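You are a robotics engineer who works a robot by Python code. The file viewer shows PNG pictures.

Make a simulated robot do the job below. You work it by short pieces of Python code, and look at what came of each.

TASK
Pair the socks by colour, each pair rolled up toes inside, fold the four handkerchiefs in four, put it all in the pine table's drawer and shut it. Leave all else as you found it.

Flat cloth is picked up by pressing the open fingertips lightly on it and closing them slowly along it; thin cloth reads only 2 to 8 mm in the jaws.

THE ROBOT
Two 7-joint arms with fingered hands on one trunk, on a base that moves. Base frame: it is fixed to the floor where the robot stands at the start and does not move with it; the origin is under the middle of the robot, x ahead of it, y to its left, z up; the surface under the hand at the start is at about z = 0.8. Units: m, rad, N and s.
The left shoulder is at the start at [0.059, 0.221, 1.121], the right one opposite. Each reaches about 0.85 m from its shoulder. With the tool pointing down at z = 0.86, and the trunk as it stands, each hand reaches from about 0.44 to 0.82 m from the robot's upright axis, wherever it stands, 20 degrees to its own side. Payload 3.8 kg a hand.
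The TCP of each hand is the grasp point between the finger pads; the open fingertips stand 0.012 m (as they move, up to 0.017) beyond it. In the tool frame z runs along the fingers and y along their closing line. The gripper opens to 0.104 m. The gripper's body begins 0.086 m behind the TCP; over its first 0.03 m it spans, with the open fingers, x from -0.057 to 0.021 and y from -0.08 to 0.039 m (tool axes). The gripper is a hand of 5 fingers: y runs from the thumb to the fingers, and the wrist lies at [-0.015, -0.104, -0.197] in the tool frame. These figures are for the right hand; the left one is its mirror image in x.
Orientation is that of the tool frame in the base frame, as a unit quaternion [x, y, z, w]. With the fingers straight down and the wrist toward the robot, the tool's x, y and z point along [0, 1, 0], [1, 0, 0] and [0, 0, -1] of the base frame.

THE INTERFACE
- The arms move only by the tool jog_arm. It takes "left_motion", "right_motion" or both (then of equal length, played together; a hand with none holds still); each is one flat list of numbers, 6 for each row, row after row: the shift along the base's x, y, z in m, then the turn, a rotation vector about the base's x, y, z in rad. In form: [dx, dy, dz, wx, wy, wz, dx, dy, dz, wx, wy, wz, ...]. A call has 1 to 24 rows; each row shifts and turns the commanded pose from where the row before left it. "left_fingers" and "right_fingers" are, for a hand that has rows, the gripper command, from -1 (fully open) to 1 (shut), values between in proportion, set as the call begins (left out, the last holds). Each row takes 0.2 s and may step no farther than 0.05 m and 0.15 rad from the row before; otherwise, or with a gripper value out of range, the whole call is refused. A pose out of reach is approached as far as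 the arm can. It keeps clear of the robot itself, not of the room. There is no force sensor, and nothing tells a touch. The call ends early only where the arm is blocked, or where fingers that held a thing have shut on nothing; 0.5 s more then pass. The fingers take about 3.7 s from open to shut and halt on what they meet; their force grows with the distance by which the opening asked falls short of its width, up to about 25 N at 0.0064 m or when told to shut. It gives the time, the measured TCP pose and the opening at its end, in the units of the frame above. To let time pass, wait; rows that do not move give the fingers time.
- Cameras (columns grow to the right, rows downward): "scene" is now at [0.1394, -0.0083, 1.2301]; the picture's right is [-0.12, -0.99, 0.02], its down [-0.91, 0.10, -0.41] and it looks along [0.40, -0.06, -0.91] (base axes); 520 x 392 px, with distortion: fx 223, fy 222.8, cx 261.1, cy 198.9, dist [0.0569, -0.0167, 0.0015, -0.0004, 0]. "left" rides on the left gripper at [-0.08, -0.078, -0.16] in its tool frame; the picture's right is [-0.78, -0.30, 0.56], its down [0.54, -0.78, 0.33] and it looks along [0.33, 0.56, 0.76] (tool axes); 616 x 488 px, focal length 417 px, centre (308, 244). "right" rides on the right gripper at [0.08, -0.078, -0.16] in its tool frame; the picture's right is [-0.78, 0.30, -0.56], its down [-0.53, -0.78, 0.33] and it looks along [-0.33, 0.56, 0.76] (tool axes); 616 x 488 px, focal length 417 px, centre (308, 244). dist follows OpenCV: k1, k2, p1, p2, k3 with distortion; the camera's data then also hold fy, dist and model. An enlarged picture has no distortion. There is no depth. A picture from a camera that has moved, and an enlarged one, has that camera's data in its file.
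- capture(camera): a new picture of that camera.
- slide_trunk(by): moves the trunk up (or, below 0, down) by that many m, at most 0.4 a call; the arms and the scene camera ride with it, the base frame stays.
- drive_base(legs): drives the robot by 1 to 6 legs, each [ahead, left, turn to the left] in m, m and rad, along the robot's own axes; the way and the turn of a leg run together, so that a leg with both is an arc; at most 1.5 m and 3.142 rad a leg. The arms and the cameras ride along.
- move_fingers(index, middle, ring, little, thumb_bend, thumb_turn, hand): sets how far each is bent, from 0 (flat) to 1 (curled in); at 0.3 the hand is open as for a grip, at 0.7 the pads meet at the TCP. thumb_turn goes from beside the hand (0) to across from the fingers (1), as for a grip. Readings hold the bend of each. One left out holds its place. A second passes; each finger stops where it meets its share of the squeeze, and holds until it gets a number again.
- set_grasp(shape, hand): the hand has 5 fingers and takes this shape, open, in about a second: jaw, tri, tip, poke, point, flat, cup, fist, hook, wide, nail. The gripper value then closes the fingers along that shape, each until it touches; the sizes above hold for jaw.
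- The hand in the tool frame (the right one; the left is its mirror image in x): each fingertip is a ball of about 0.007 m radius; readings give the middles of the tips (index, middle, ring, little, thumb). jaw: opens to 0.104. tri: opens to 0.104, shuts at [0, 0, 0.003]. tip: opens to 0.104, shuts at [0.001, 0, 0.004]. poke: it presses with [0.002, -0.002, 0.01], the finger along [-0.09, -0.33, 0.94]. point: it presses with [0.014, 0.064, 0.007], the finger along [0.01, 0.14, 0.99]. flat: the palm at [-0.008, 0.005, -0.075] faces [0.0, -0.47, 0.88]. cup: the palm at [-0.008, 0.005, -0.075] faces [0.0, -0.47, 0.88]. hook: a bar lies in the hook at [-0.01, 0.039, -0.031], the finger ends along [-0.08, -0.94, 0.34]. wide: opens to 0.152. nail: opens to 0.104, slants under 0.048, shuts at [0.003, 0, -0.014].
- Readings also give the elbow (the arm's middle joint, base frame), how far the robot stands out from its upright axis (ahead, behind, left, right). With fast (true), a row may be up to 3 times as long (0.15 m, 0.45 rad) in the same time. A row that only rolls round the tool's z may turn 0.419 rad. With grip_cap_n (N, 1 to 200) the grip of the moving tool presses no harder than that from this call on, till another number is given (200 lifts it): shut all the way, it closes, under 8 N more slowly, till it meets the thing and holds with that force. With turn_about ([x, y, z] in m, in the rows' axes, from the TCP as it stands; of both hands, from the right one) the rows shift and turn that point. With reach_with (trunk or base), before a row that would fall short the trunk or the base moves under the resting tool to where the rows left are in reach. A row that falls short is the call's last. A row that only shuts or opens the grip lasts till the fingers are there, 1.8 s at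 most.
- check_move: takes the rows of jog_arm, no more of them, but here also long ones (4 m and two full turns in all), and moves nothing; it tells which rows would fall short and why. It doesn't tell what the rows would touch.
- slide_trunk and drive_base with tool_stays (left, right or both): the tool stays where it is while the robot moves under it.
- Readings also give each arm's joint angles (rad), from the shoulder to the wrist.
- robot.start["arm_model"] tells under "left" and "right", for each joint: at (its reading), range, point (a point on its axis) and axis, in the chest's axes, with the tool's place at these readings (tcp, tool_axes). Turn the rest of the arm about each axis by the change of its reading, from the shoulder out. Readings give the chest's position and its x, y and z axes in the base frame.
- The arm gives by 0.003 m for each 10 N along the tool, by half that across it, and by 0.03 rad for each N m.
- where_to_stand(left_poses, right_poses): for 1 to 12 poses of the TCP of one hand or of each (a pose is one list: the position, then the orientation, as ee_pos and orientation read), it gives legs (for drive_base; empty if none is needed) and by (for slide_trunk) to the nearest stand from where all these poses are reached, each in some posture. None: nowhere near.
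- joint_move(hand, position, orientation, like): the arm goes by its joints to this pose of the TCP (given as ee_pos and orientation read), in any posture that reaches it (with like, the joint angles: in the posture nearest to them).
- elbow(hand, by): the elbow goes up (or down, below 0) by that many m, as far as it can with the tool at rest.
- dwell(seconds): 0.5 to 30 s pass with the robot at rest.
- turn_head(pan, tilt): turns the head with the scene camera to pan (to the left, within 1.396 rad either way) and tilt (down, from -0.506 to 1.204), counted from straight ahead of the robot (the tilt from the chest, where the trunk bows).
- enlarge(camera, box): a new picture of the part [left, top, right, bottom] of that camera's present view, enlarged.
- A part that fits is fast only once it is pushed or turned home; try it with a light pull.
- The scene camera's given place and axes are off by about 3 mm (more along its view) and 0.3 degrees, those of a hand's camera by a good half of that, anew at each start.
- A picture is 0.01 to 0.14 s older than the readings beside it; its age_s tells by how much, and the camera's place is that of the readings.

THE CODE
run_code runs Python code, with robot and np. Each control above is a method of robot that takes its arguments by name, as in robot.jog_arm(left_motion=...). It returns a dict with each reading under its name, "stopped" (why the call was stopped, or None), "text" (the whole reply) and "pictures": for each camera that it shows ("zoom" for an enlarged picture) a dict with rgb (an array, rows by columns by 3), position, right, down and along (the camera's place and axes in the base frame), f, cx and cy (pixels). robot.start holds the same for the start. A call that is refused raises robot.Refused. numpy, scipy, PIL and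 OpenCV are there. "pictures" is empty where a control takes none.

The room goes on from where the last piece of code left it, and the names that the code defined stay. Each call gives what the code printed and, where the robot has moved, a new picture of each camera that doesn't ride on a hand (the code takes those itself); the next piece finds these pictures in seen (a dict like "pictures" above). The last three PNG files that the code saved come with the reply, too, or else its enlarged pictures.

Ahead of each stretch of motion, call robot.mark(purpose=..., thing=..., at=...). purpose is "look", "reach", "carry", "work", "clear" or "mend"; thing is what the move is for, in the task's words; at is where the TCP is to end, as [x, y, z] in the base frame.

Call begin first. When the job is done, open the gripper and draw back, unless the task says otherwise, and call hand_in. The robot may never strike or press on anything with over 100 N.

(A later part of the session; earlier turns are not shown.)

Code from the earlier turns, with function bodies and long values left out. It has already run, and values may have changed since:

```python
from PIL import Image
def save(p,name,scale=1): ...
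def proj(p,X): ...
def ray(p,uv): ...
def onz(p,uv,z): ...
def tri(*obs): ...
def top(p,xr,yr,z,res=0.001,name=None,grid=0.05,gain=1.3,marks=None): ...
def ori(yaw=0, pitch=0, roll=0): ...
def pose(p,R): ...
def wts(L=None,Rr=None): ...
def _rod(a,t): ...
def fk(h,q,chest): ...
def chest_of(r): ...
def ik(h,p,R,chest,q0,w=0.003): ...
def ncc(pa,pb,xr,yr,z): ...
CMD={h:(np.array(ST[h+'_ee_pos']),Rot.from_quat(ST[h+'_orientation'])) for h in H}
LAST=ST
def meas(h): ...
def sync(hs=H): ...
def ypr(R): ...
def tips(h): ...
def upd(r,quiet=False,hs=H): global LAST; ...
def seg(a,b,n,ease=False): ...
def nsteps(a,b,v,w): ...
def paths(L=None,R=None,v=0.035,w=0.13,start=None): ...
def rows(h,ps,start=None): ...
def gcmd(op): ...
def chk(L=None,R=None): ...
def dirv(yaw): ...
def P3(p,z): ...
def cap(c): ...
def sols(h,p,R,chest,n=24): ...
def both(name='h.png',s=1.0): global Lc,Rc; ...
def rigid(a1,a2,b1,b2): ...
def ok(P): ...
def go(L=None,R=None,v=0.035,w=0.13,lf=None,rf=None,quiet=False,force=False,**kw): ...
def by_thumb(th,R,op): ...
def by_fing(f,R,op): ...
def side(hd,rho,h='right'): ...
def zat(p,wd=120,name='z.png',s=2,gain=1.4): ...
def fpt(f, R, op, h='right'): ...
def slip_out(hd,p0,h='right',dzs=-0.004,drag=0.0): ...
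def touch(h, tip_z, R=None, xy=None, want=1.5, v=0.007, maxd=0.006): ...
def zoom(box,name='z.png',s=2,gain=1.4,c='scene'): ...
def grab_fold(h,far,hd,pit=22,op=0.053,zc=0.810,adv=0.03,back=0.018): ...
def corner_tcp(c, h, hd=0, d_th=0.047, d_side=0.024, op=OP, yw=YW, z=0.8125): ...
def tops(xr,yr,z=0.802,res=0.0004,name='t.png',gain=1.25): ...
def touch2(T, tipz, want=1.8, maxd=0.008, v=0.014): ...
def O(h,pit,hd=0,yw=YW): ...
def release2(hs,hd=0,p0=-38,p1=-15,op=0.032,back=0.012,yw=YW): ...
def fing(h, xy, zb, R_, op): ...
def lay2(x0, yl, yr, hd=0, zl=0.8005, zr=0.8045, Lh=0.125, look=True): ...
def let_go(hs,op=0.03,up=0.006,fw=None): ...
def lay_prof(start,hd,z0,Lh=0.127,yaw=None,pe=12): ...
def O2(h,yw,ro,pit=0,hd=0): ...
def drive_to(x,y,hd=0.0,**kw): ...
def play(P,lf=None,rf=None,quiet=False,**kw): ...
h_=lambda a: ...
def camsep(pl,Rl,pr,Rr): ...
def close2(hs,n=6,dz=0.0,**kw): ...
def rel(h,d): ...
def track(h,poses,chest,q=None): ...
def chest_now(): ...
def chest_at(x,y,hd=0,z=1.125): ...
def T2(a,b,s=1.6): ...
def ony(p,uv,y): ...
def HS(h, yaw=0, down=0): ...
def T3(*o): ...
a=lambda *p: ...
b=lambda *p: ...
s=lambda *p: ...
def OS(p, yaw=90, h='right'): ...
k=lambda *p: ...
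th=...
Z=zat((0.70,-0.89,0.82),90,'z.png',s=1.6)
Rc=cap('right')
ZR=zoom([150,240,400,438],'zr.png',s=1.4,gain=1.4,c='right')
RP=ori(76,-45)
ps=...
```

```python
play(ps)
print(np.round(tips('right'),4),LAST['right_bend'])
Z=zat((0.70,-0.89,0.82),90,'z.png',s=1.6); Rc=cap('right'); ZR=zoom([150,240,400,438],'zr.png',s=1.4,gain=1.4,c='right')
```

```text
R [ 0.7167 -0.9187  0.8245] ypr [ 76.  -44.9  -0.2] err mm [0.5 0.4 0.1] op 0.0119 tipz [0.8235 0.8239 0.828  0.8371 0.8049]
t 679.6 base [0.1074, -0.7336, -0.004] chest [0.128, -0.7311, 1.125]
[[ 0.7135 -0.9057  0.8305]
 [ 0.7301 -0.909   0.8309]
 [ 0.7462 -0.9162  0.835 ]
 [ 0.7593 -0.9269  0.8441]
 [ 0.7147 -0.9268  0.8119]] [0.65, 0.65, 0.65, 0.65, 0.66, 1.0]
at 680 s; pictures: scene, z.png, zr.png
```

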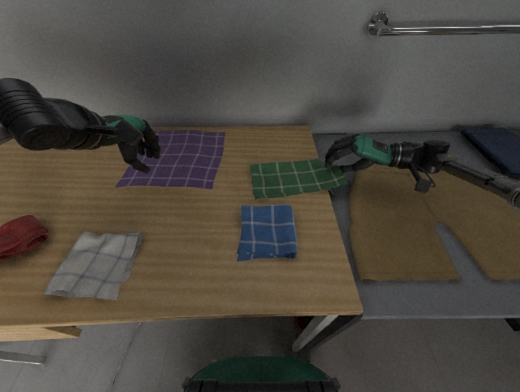

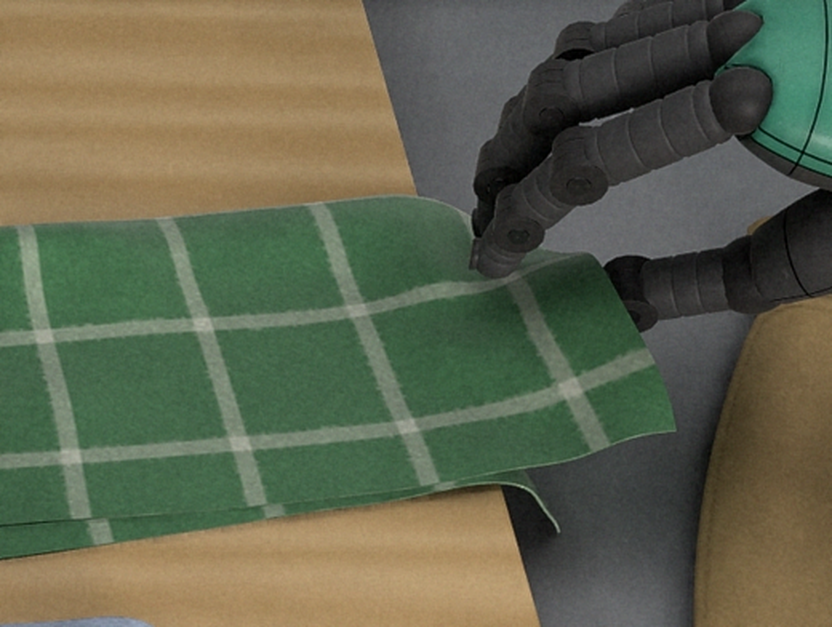

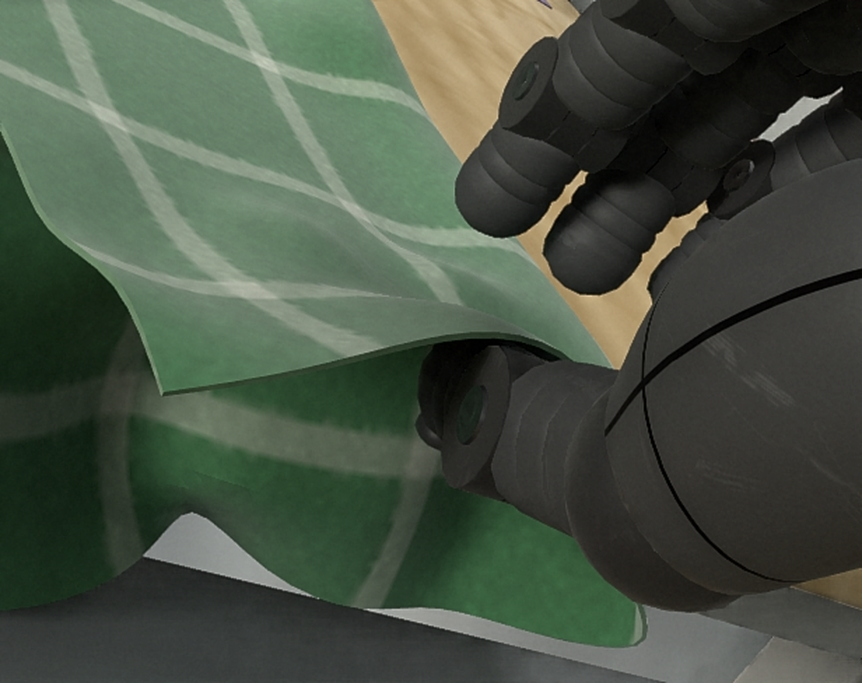

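```python
robot.mark(purpose='mend',thing='green handkerchief',at=[0.741,-0.729,0.812])
RL=ori(1,-1.5); RP=ori(82,-45)
go(L=[((0.70,-0.62,0.89),ori(-5,-4)),((0.735,-0.715,0.85),RL)],R=[((0.712,-0.945,0.818),ori(78,-45)),((0.70,-0.968,0.818),RP)],v=0.03,lf=gcmd(0.03),rf=gcmd(0.045))
Lc=cap('left'); top(Lc,(0.60,0.80),(-0.86,-0.66),0.805,0.0003,'t.png',marks=[t[:2] for t in tips('left')])
Z=zat((0.70,-0.83,0.81),130,'z.png',s=1.6); Rc=cap('right'); ZR=zoom([130,200,400,414],'zr.png',s=1.4,gain=1.4,c='right')
```

```text
L [ 0.7353 -0.7153  0.8495] ypr [ 1.  -1.8  0.3] err mm [ 0.3 -0.3 -0.5] op 0.031 tipz [0.8388 0.8389 0.8431 0.8555 0.8386]
R [ 0.7001 -0.9679  0.818 ] ypr [ 82.4 -45.1  -0.4] err mm [0.1 0.1 0. ] op 0.0426 tipz [0.8285 0.829  0.8314 0.8425 0.7868]
t 681.9 base [0.1074, -0.7336, -0.004] chest [0.1282, -0.7314, 1.1253]
at 682 s; pictures: scene, t.png, z.png, zr.png
```

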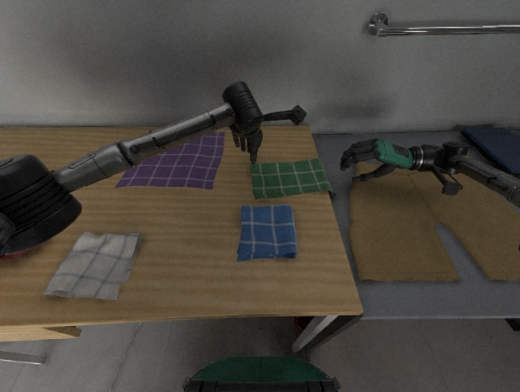

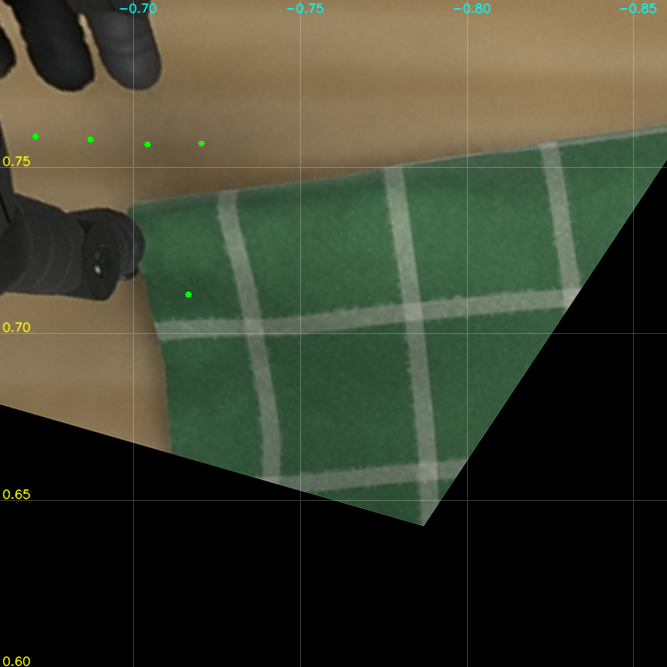

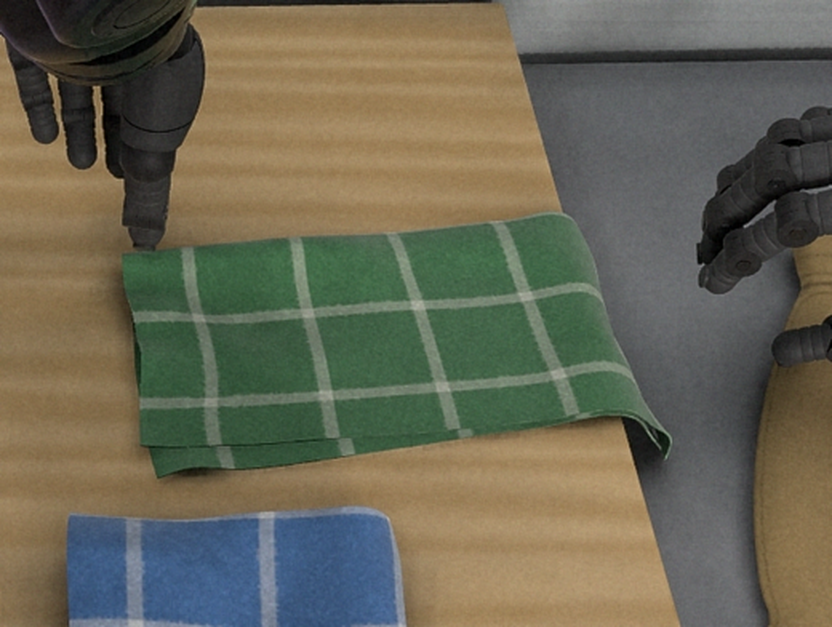

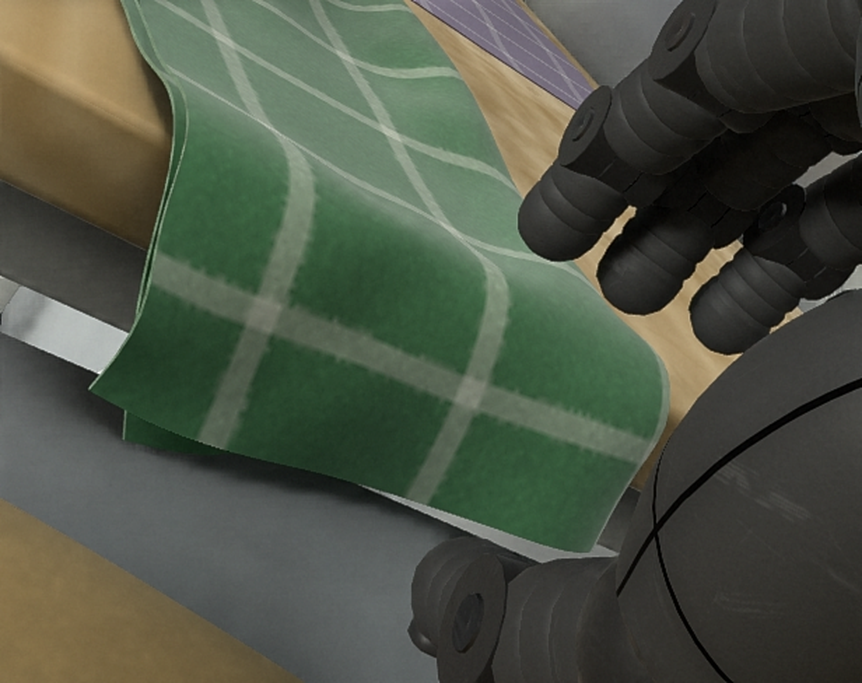

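```python
RL=ori(3,-1)
touch2({'left':((0.7335,-0.727),RL)},{'left':0.799},want=1.6)
close2(['left'],7,quiet=True)
print(LAST['left_opening'],LAST['left_bend'])
zoom([230,220,480,418],'zl.png',s=1.3,gain=1.5,c='left')
```

```text
left give 2.9 cmd z 0.8099 tipz [0.8019 0.8019 0.806  0.8183 0.8035]
0.0 [0.7, 0.71, 0.72, 0.72, 0.68, 1.0]
at 686 s; pictures: scene, zl.png
```

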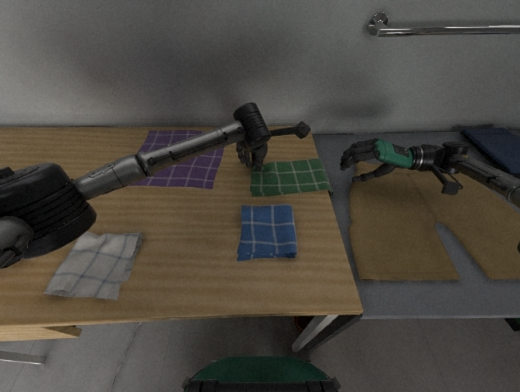

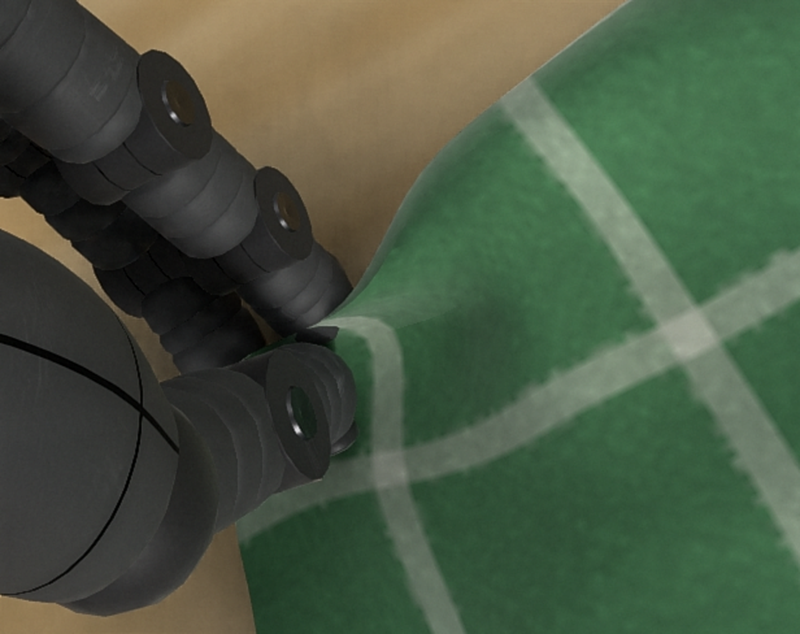

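```python
go(L=[rel('left',[0.002,0.003,0.007]),rel('left',[0.017,0.026,0.007])],v=0.007)
Z=zat((0.70,-0.83,0.81),130,'z.png',s=1.6); Rc=cap('right'); ZR=zoom([130,200,400,414],'zr.png',s=1.6,gain=1.4,c='right')
```

```text
L [ 0.7508 -0.7009  0.8163] ypr [ 2.9 -1.1  0.1] err mm [ 0.3  0.1 -0.6] op 0.0 tipz [0.8055 0.8057 0.8093 0.8229 0.8063]
t 687.7 base [0.1074, -0.7336, -0.004] chest [0.1281, -0.7308, 1.1249]
at 688 s; pictures: scene, z.png, zr.png
```

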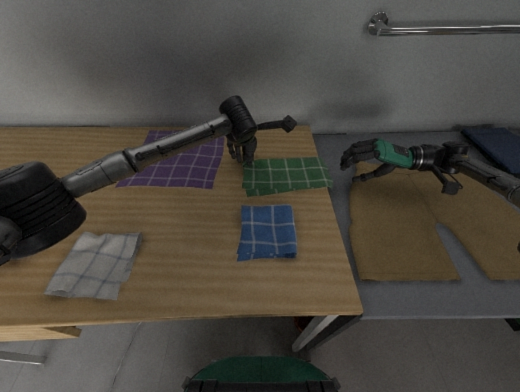

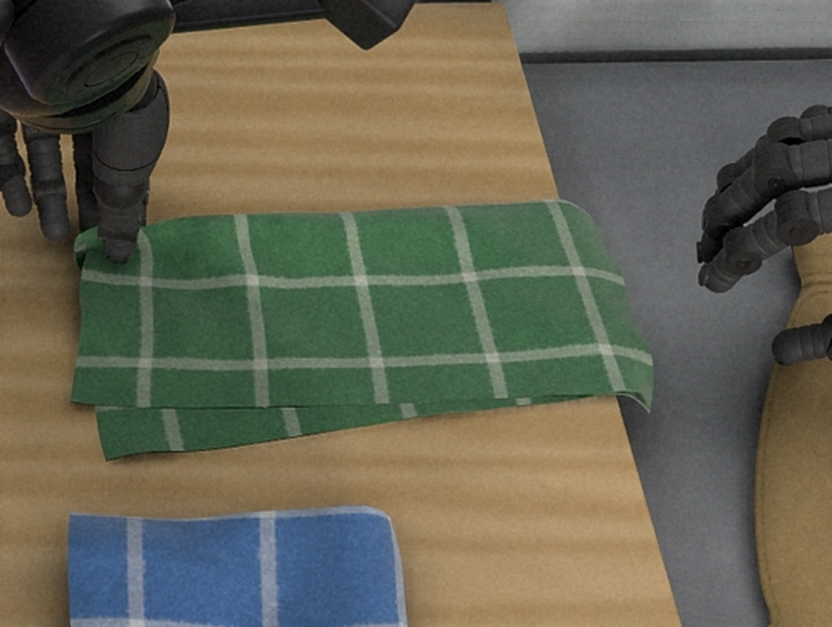

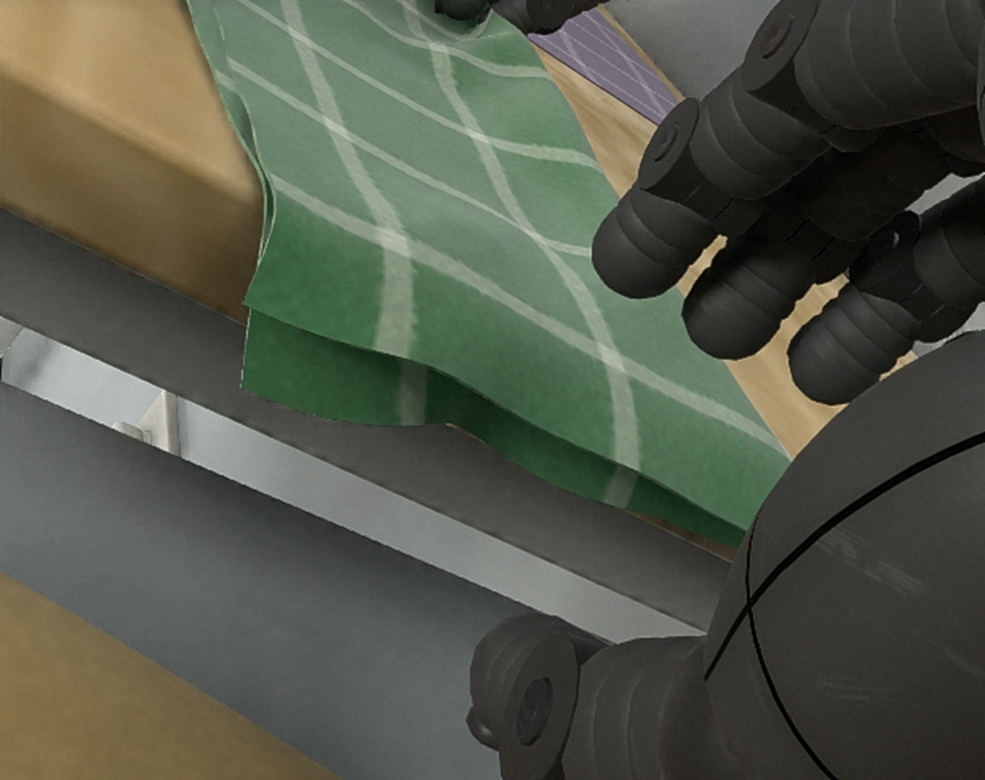

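```python
top(Z,(0.60,0.82),(-0.96,-0.66),0.804,0.0004,'t0.png')
p0=CMD['left'][0].copy()
play({'left':[(p0+[-0.002*i,0,0],RL) for i in range(1,6)]},lf=gcmd(0.024),quiet=True)
go(L=[rel('left',[-0.005,0,0.016]),((0.693,-0.714,0.828),RL)],v=0.02,quiet=True)
Z=zat((0.70,-0.78,0.81),110,'z.png',s=1.6); Lc=cap('left'); top(Lc,(0.60,0.80),(-0.86,-0.66),0.805,0.0003,'t.png',marks=[t[:2] for t in tips('left')])
```

```text
at 691 s; pictures: scene, t0.png, z.png, t.png
```

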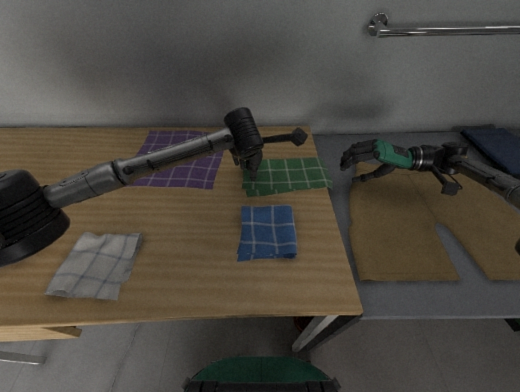

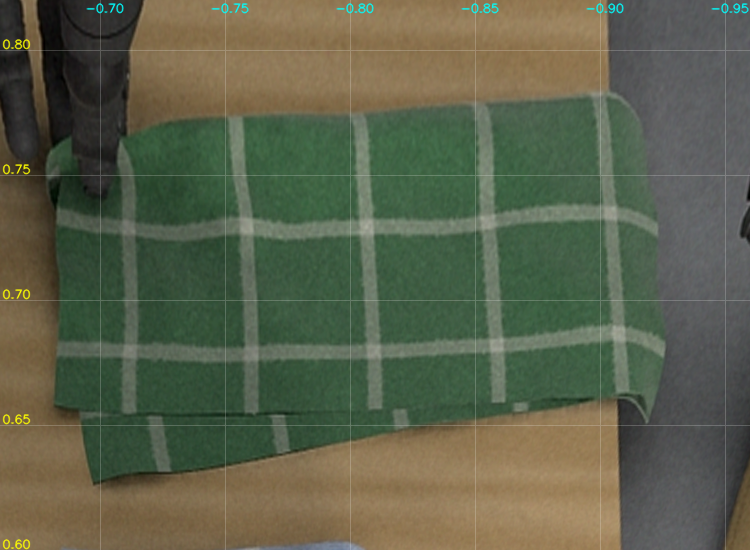

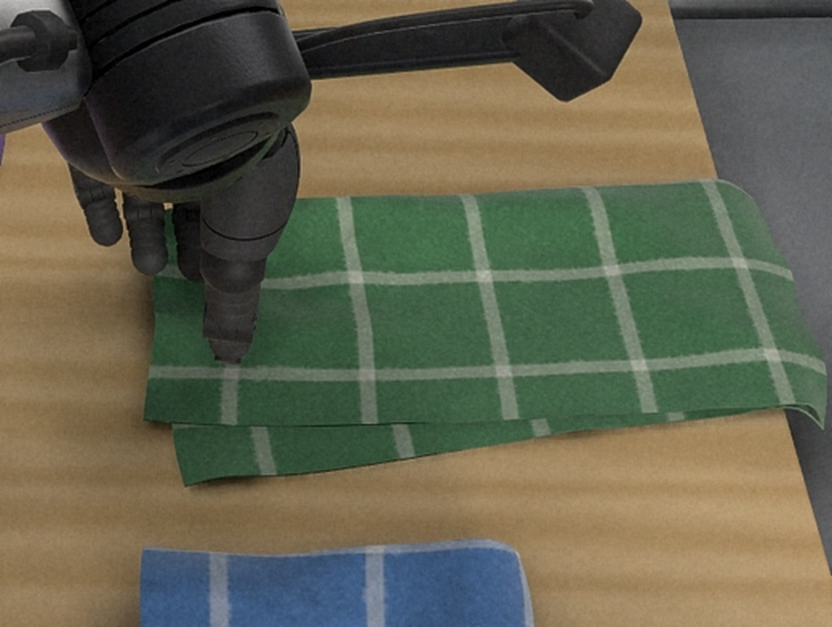

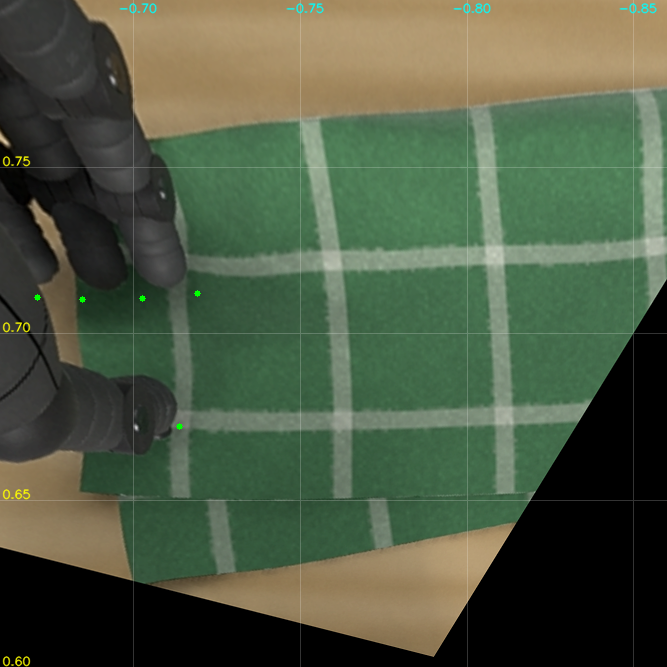

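```python
go(L=[((0.693,-0.716,0.8135),RL)],v=0.008)
go(L=[((0.669,-0.726,0.8135),ori(9,-1))],v=0.007)
Z=zat((0.70,-0.80,0.81),125,'z.png',s=1.6)
```

```text
L [ 0.6937 -0.7161  0.8137] ypr [ 2.9 -1.1  0.1] err mm [ 0.7 -0.1  0.2] op 0.0249 tipz [0.8034 0.8025 0.8069 0.8194 0.8033]
t 691.3 base [0.1074, -0.7336, -0.004] chest [0.1276, -0.7312, 1.1261]
L [ 0.6696 -0.7257  0.8136] ypr [ 8.9 -1.1 -0.1] err mm [0.6 0.3 0.1] op 0.0261 tipz [0.8034 0.8024 0.8067 0.8192 0.8034]
t 692.4 base [0.1074, -0.7336, -0.004] chest [0.1282, -0.7315, 1.1249]
at 692 s; pictures: scene, z.png
```

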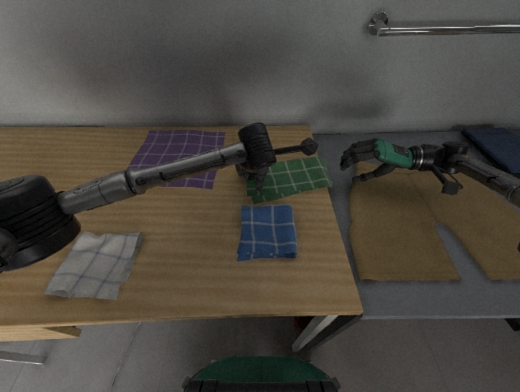

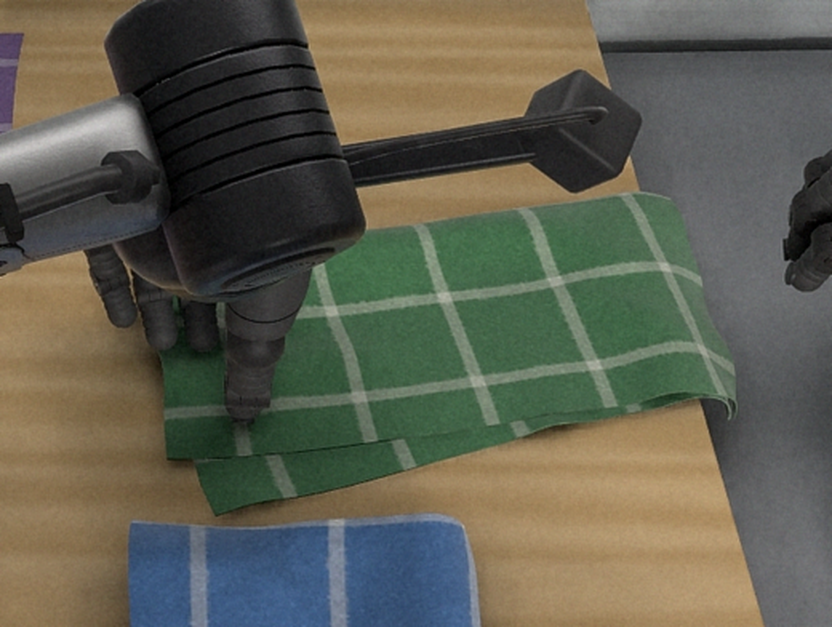

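```python
RL=ori(-2,-1)
go(L=[((0.707,-0.7135,0.8135),RL)],v=0.009,quiet=True)
play({'left':[rel('left',[-0.001*i,0,0.003*i]) for i in range(1,5)]},quiet=True)
Z=zat((0.70,-0.80,0.81),125,'z.png',s=1.6); Lc=cap('left'); top(Lc,(0.60,0.80),(-0.86,-0.66),0.804,0.0003,'t.png',marks=[t[:2] for t in tips('left')])
top(Z,(0.60,0.82),(-0.96,-0.66),0.804,0.0004,'t0.png')
```

```text
at 695 s; pictures: scene, z.png, t.png, t0.png
```

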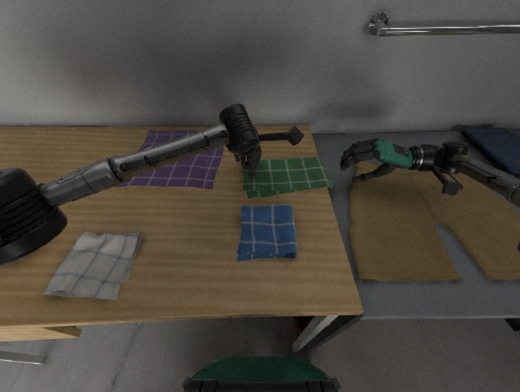

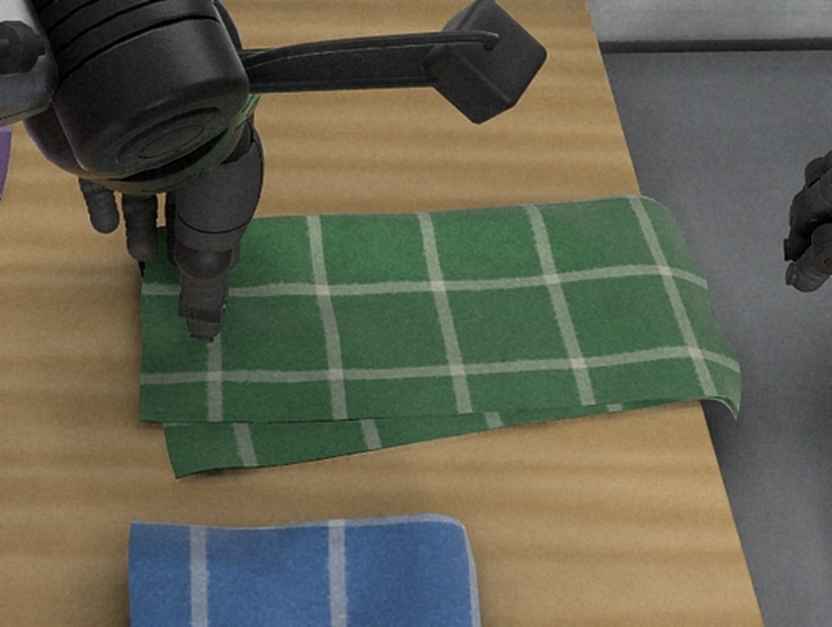

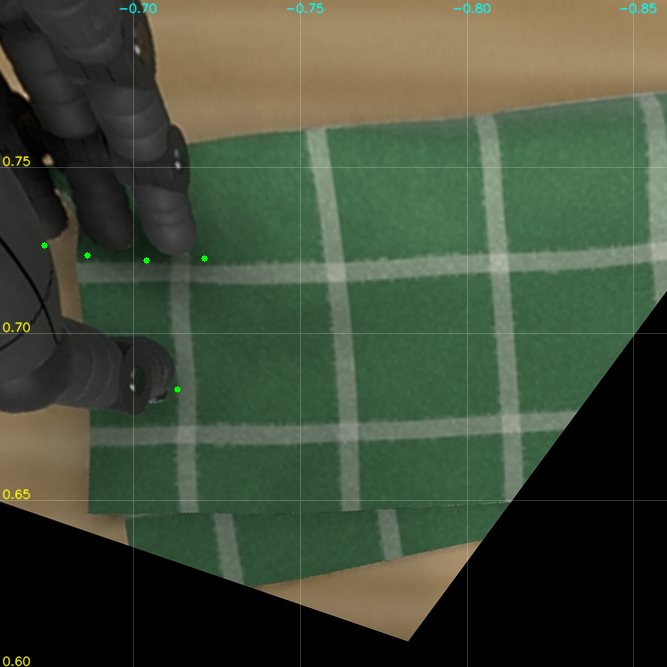

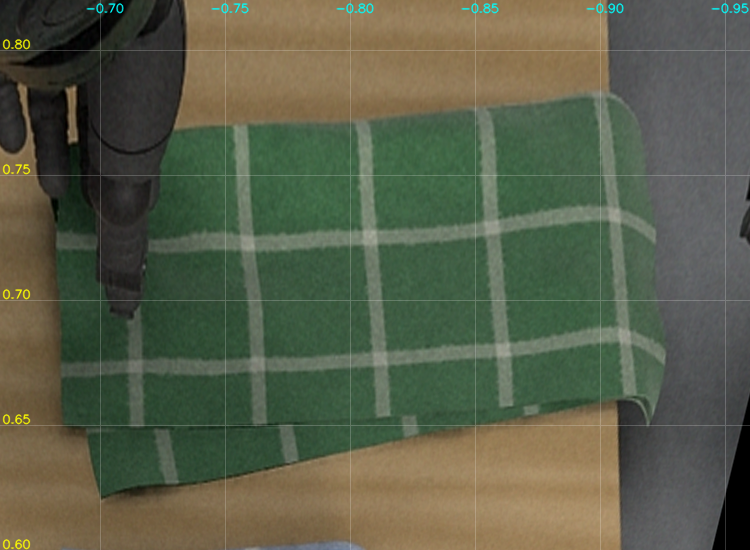

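```python
robot.mark(purpose='clear',thing='green handkerchief',at=[0.66,-0.50,0.90])
go(L=[((0.70,-0.69,0.86),RL),((0.66,-0.50,0.90),O('left',-8,0,yw=10))],v=0.04,quiet=True)
Z=zat((0.71,-0.92,0.80),70,'z.png',s=1.6); ZR=zoom([170,230,400,412],'zr.png',s=1.6,gain=1.4,c='right')
for yaw in (76,70):
    R_=ori(yaw,-45); track('right',[(by_thumb((0.722,-0.95,0.778),R_,0.05),R_),(by_thumb((0.722,-0.917,0.778),R_,0.05),R_)],chest_now())
```

```text
[ 0.727 -0.93   0.803] [ 1.26  0.63 -1.45  0.6  -0.13  1.32  1.18] err 0.0 elbow [ 0.392 -1.101  1.003]
[ 0.727 -0.897  0.803] [ 1.25  0.64 -1.45  0.73 -0.14  1.21  1.19] err 0.0 elbow [ 0.389 -1.105  1.002]
[ 0.729 -0.931  0.803] [ 1.22  0.75 -1.43  0.83 -0.1   1.12  1.18] err 0.0001 elbow [ 0.371 -1.131  1.005]
[ 0.729 -0.898  0.803] [ 1.22  0.74 -1.43  0.92 -0.1   1.03  1.18] err 0.0 elbow [ 0.371 -1.129  1.003]
at 697 s; pictures: scene, z.png, zr.png
```

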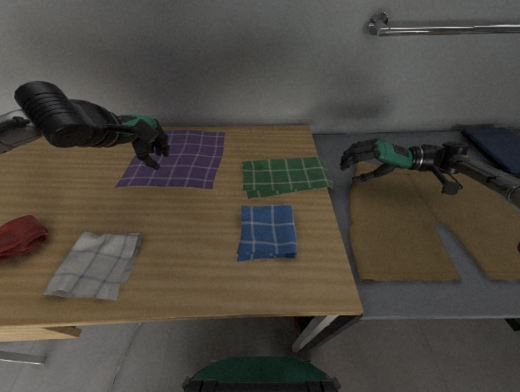

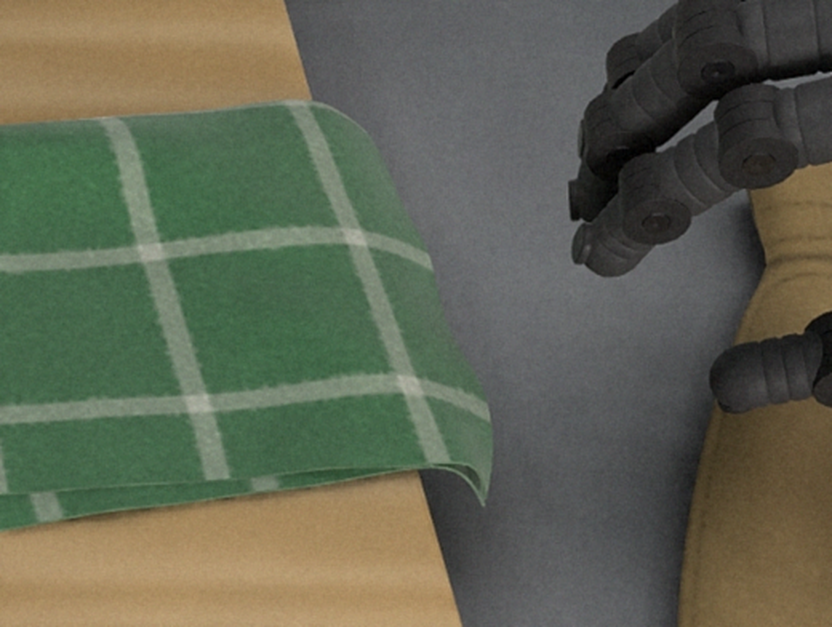

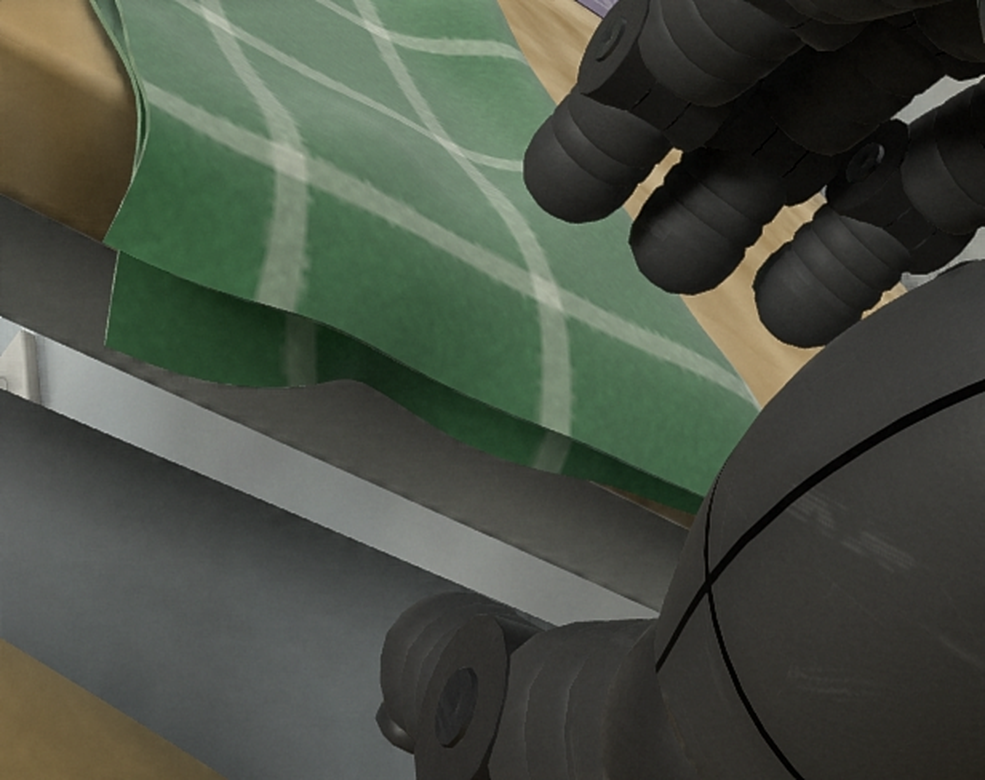

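```python
print('top corner',T2((484,505),(104,240)))
print('s1 end',T2((490,413),(277,308)))
print('s2 end',T2((431,263),(555,430)))
print('c11',T2((408,384),(289,160)),'c21',T2((355,235),(548,292)))
for y in (-0.918,-0.924):
    print(y,[list(np.round(ony(ZR,a(*uv),y),4)) for uv in [(300,385),(350,380),(450,437),(548,472),(695,515)]])
print(np.round(onz(Z,a(320,120),0.802),4),np.round(onz(Z,a(420,475),0.802),4),np.round(onz(ZR,a(0,15),0.802),4))
```

```text
top corner (array([ 0.6629, -0.9255,  0.7905]), array([0.0013, 0.0013]))
s1 end (array([ 0.6852, -0.9303,  0.7955]), array([0.0004, 0.0004]))
s2 end (array([ 0.7323, -0.9254,  0.7966]), array([0.0002, 0.0002]))
c11 (array([ 0.6836, -0.9088,  0.8062]), array([0., 0.])) c21 (array([ 0.7305, -0.9047,  0.8071]), array([0.0005, 0.0005]))
-0.918 [[np.float64(0.7005), np.float64(-0.918), np.float64(0.7825)], [np.float64(0.7061), np.float64(-0.918), np.float64(0.7863)], [np.float64(0.7241), np.float64(-0.918), np.float64(0.7855)], [np.float64(0.7408), np.float64(-0.918), np.float64(0.7874)], [np.float64(0.7666), np.float64(-0.918), np.float64(0.792)]]
-0.924 [[np.float64(0.6975), np.float64(-0.924), np.float64(0.7852)], [np.float64(0.7029), np.float64(-0.924), np.float64(0.7889)], [np.float64(0.7205), np.float64(-0.924), np.float64(0.7881)], [np.float64(0.7366), np.float64(-0.924), np.float64(0.79)], [np.float64(0.7617), np.float64(-0.924), np.float64(0.7944)]]
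[ 0.7779 -0.9053  0.802 ] [ 0.66  -0.908  0.802] [ 0.6433 -0.9022  0.802 ]
at 697 s; pictures: none, as the robot has not moved
```

```python
op=0.05; RP=ori(76,-45)
robot.mark(purpose='reach',thing='green handkerchief',at=[0.724,-0.908,0.82])
go(R=[(by_thumb((0.716,-0.948,0.779),RP,op),RP),(by_thumb((0.722,-0.914,0.778),RP,op),RP)],v=0.012,rf=gcmd(op))
print(np.round(tips('right'),4))
th=[(-0.9145,0.785),(-0.9155,0.792),(-0.9155,0.797)]
Z=zat((0.72,-0.92,0.80),70,'z.png',s=1.6); ZR=zoom([190,260,390,418],'zr.png',s=1.4,gain=1.4,c='right')
```

```text
R [ 0.7274 -0.8937  0.8031] ypr [ 76.  -45.    0.1] err mm [0.4 0.4 0.4] op 0.0481 tipz [0.8164 0.816  0.8193 0.8282 0.771 ]
t 698.8 base [0.1074, -0.7336, -0.004] chest [0.1282, -0.7311, 1.1251]
[[ 0.7275 -0.8676  0.8234]
 [ 0.7437 -0.8715  0.823 ]
 [ 0.7603 -0.878   0.8263]
 [ 0.7731 -0.8889  0.8352]
 [ 0.7231 -0.914   0.778 ]]
at 699 s; pictures: scene, z.png, zr.png
```

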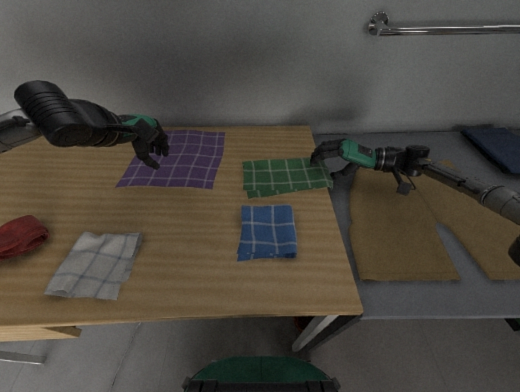

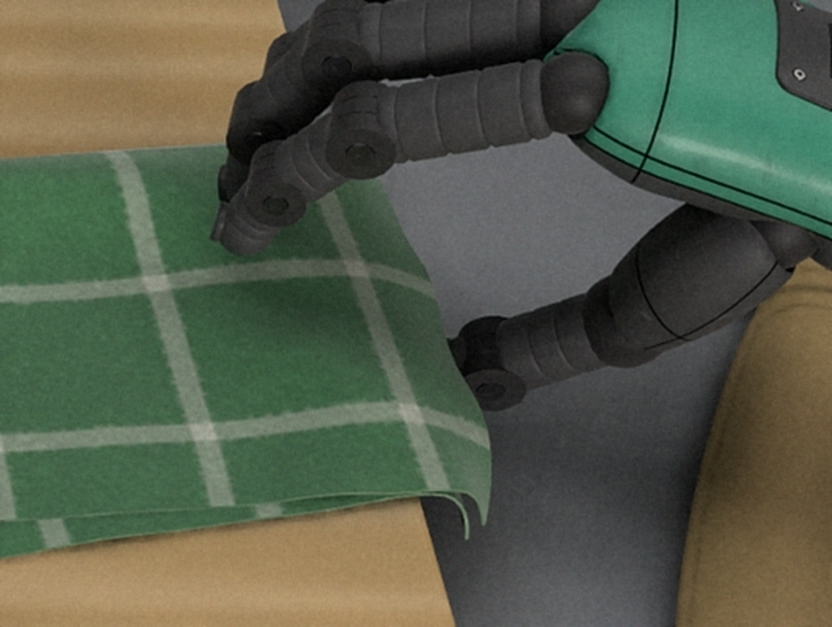

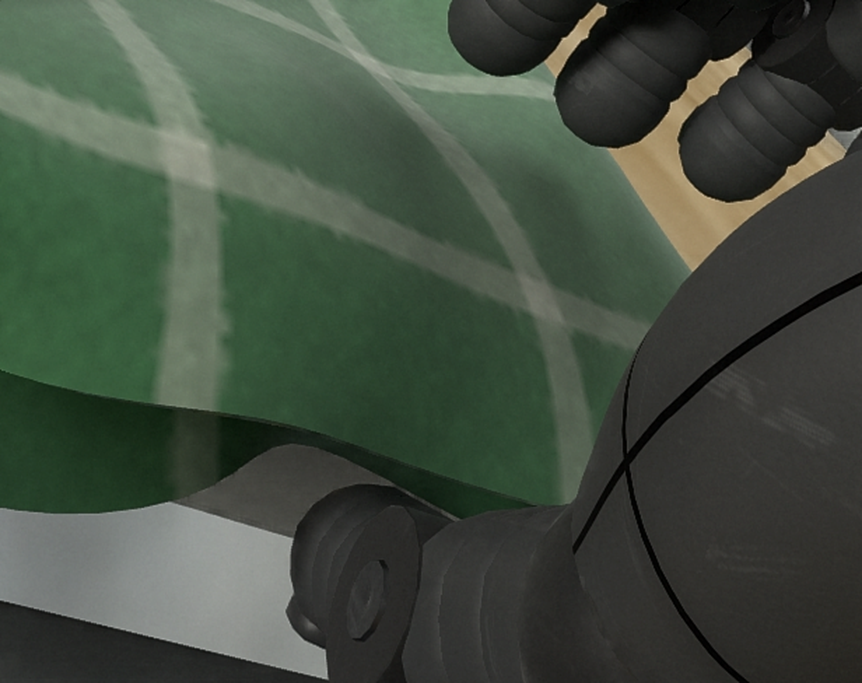

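```python
th=[(-0.9145,0.784,0.047),(-0.915,0.790,0.041),(-0.915,0.796,0.035),(-0.9148,0.801,0.029),(-0.914,0.806,0.023),(-0.9125,0.809,0.017),(-0.911,0.811,0.013)]
play({'right':[(by_thumb((0.722,y,z),RP,o),RP) for y,z,o in th]},rf=gcmd(0.013))
print(np.round(tips('right'),4),LAST['right_bend'])
Z=zat((0.72,-0.91,0.81),70,'z.png',s=1.6); ZR=zoom([170,240,370,398],'zr.png',s=1.4,gain=1.4,c='right')
```

```text
R [ 0.7246 -0.9042  0.8226] ypr [ 76.  -45.    0.1] err mm [ 0.8 -0.4 -0.1] op 0.0113 tipz [0.8223 0.8236 0.8253 0.8346 0.8035]
t 700.6 base [0.1074, -0.7336, -0.004] chest [0.1283, -0.7313, 1.1247]
[[ 0.7217 -0.8906  0.8293]
 [ 0.7389 -0.8953  0.8306]
 [ 0.7544 -0.9006  0.8323]
 [ 0.7655 -0.9128  0.8416]
 [ 0.7225 -0.9119  0.8105]] [0.65, 0.65, 0.65, 0.65, 0.66, 1.0]
at 701 s; pictures: scene, z.png, zr.png
```

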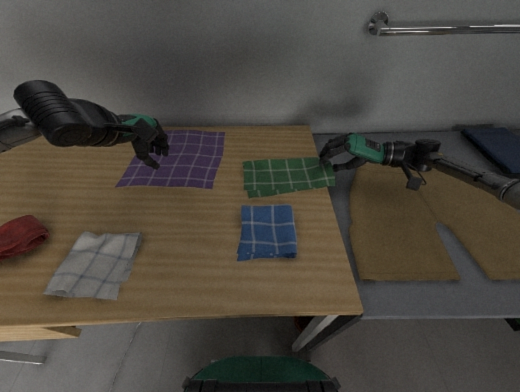

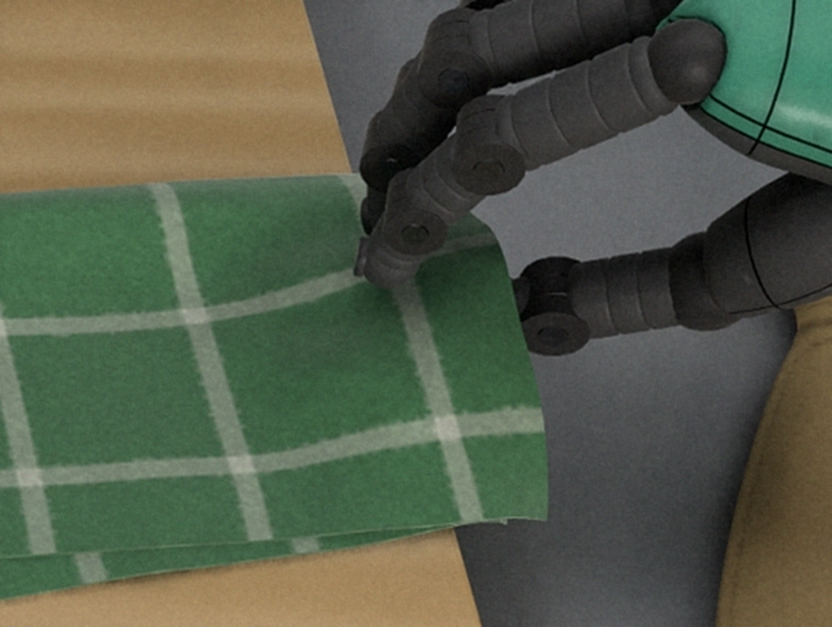

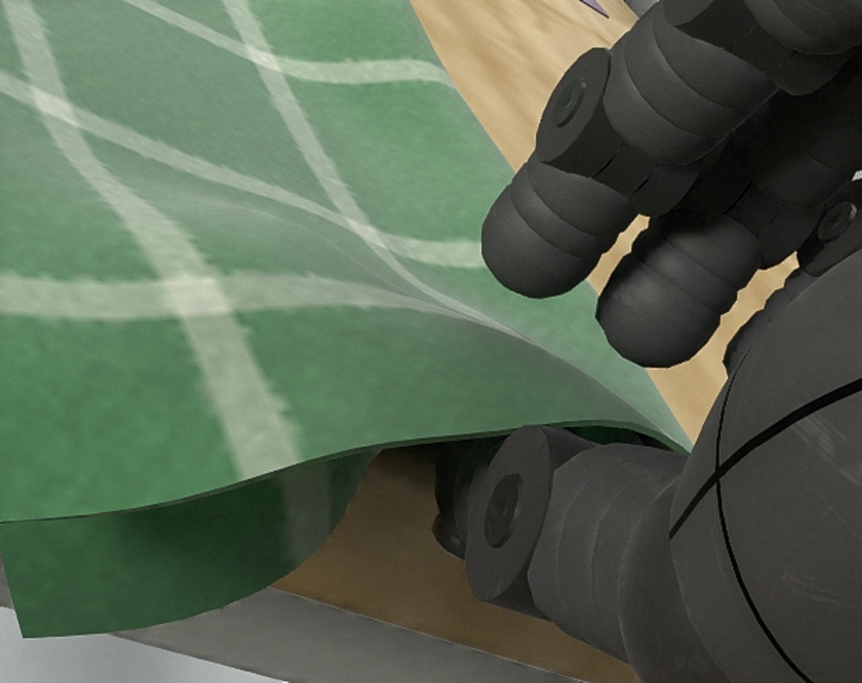

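```python
r=robot.move_fingers(index=0.72,middle=0.68,ring=0.65,little=0.63,thumb_bend=0.71,hand='right'); upd(r,True)
print(LAST['right_bend'],np.round(LAST['right_fingertips'],4))
ZR=zoom([170,240,370,398],'zr.png',s=1.2,gain=1.4,c='right')
robot.mark(purpose='work',thing='green handkerchief',at=[0.70,-0.705,0.83])
go(R=[((0.722,-0.888,0.855),ori(80,-33)),((0.718,-0.853,0.886),ori(86,-16)),((0.714,-0.812,0.897),ori(92,0))],v=0.02,w=0.12)
Z=zat((0.71,-0.80,0.84),110,'z.png',s=1.6); both('h.png')
```

```text
[0.71, 0.68, 0.64, 0.63, 0.7, 1.0] [[ 0.0064  0.0055  0.0024]
 [-0.0113  0.01    0.0035]
 [-0.0281  0.0144  0.0007]
 [-0.0434  0.0189 -0.012 ]
 [ 0.0006 -0.0078  0.003 ]]
R [ 0.7149 -0.8114  0.8973] ypr [92.3 -0.2 -0.2] err mm [0.9 0.6 0.3] op 0.0006 tipz [0.8873 0.8869 0.8898 0.9026 0.8874]
t 703.6 base [0.1074, -0.7335, -0.004] chest [0.1282, -0.7308, 1.1247]
at 704 s; pictures: scene, zr.png, z.png, h.png
```

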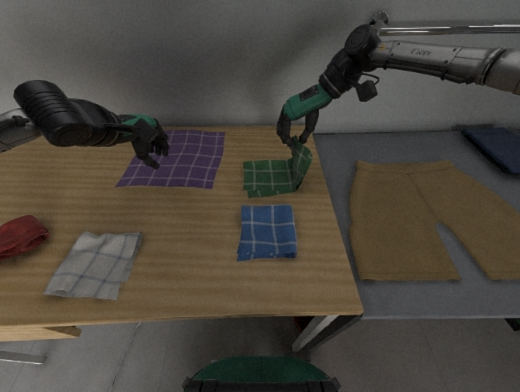

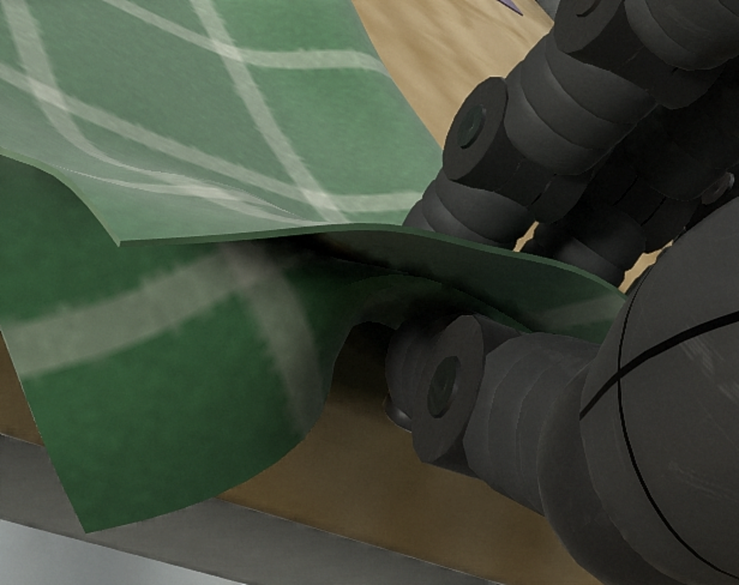

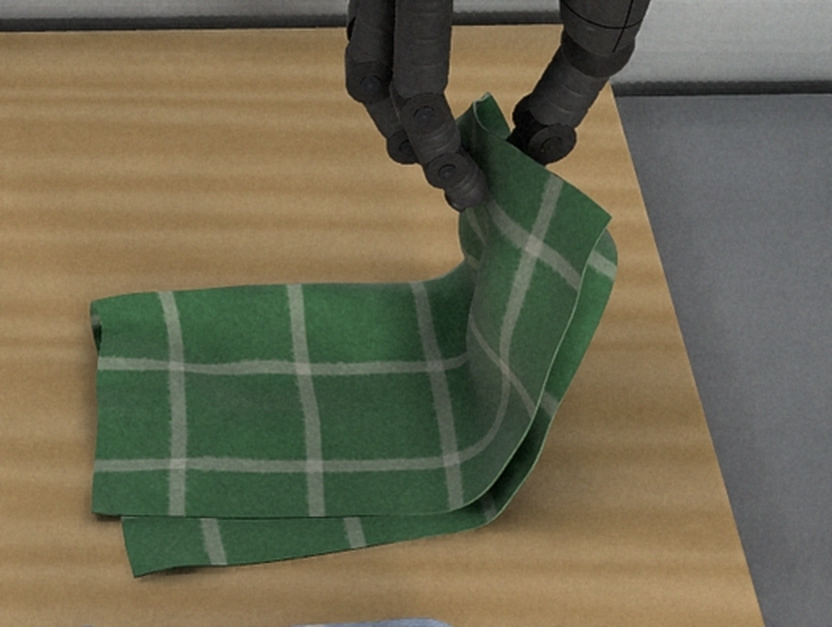

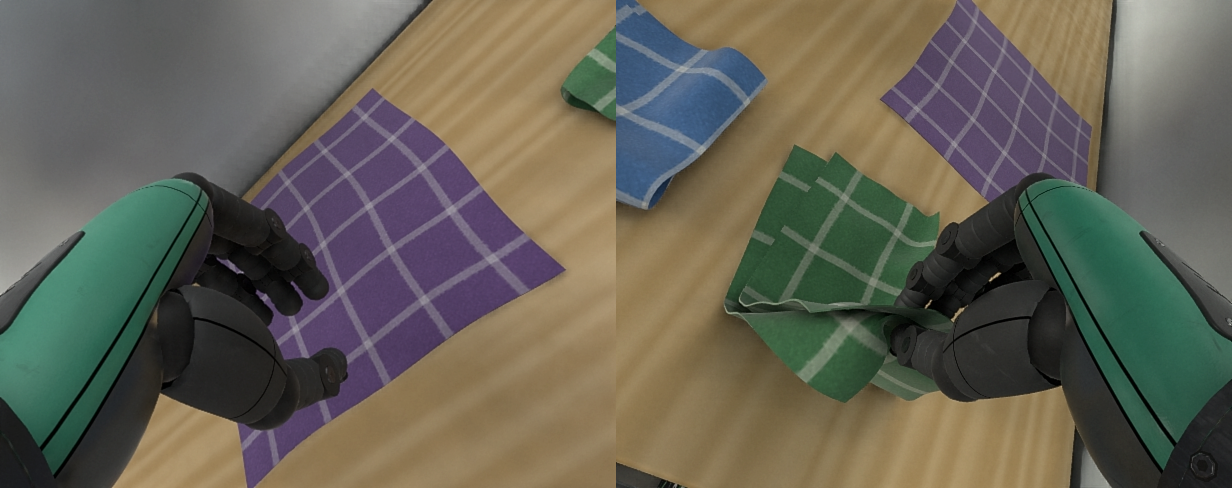

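```python
ZR=zoom([80,220,360,442],'zr.png',s=1.6,gain=1.5,c='right'); Z=zat((0.69,-0.83,0.86),60,'z.png',s=1.6,gain=1.6)
```

```text
at 704 s; pictures: zr.png, z.png
```

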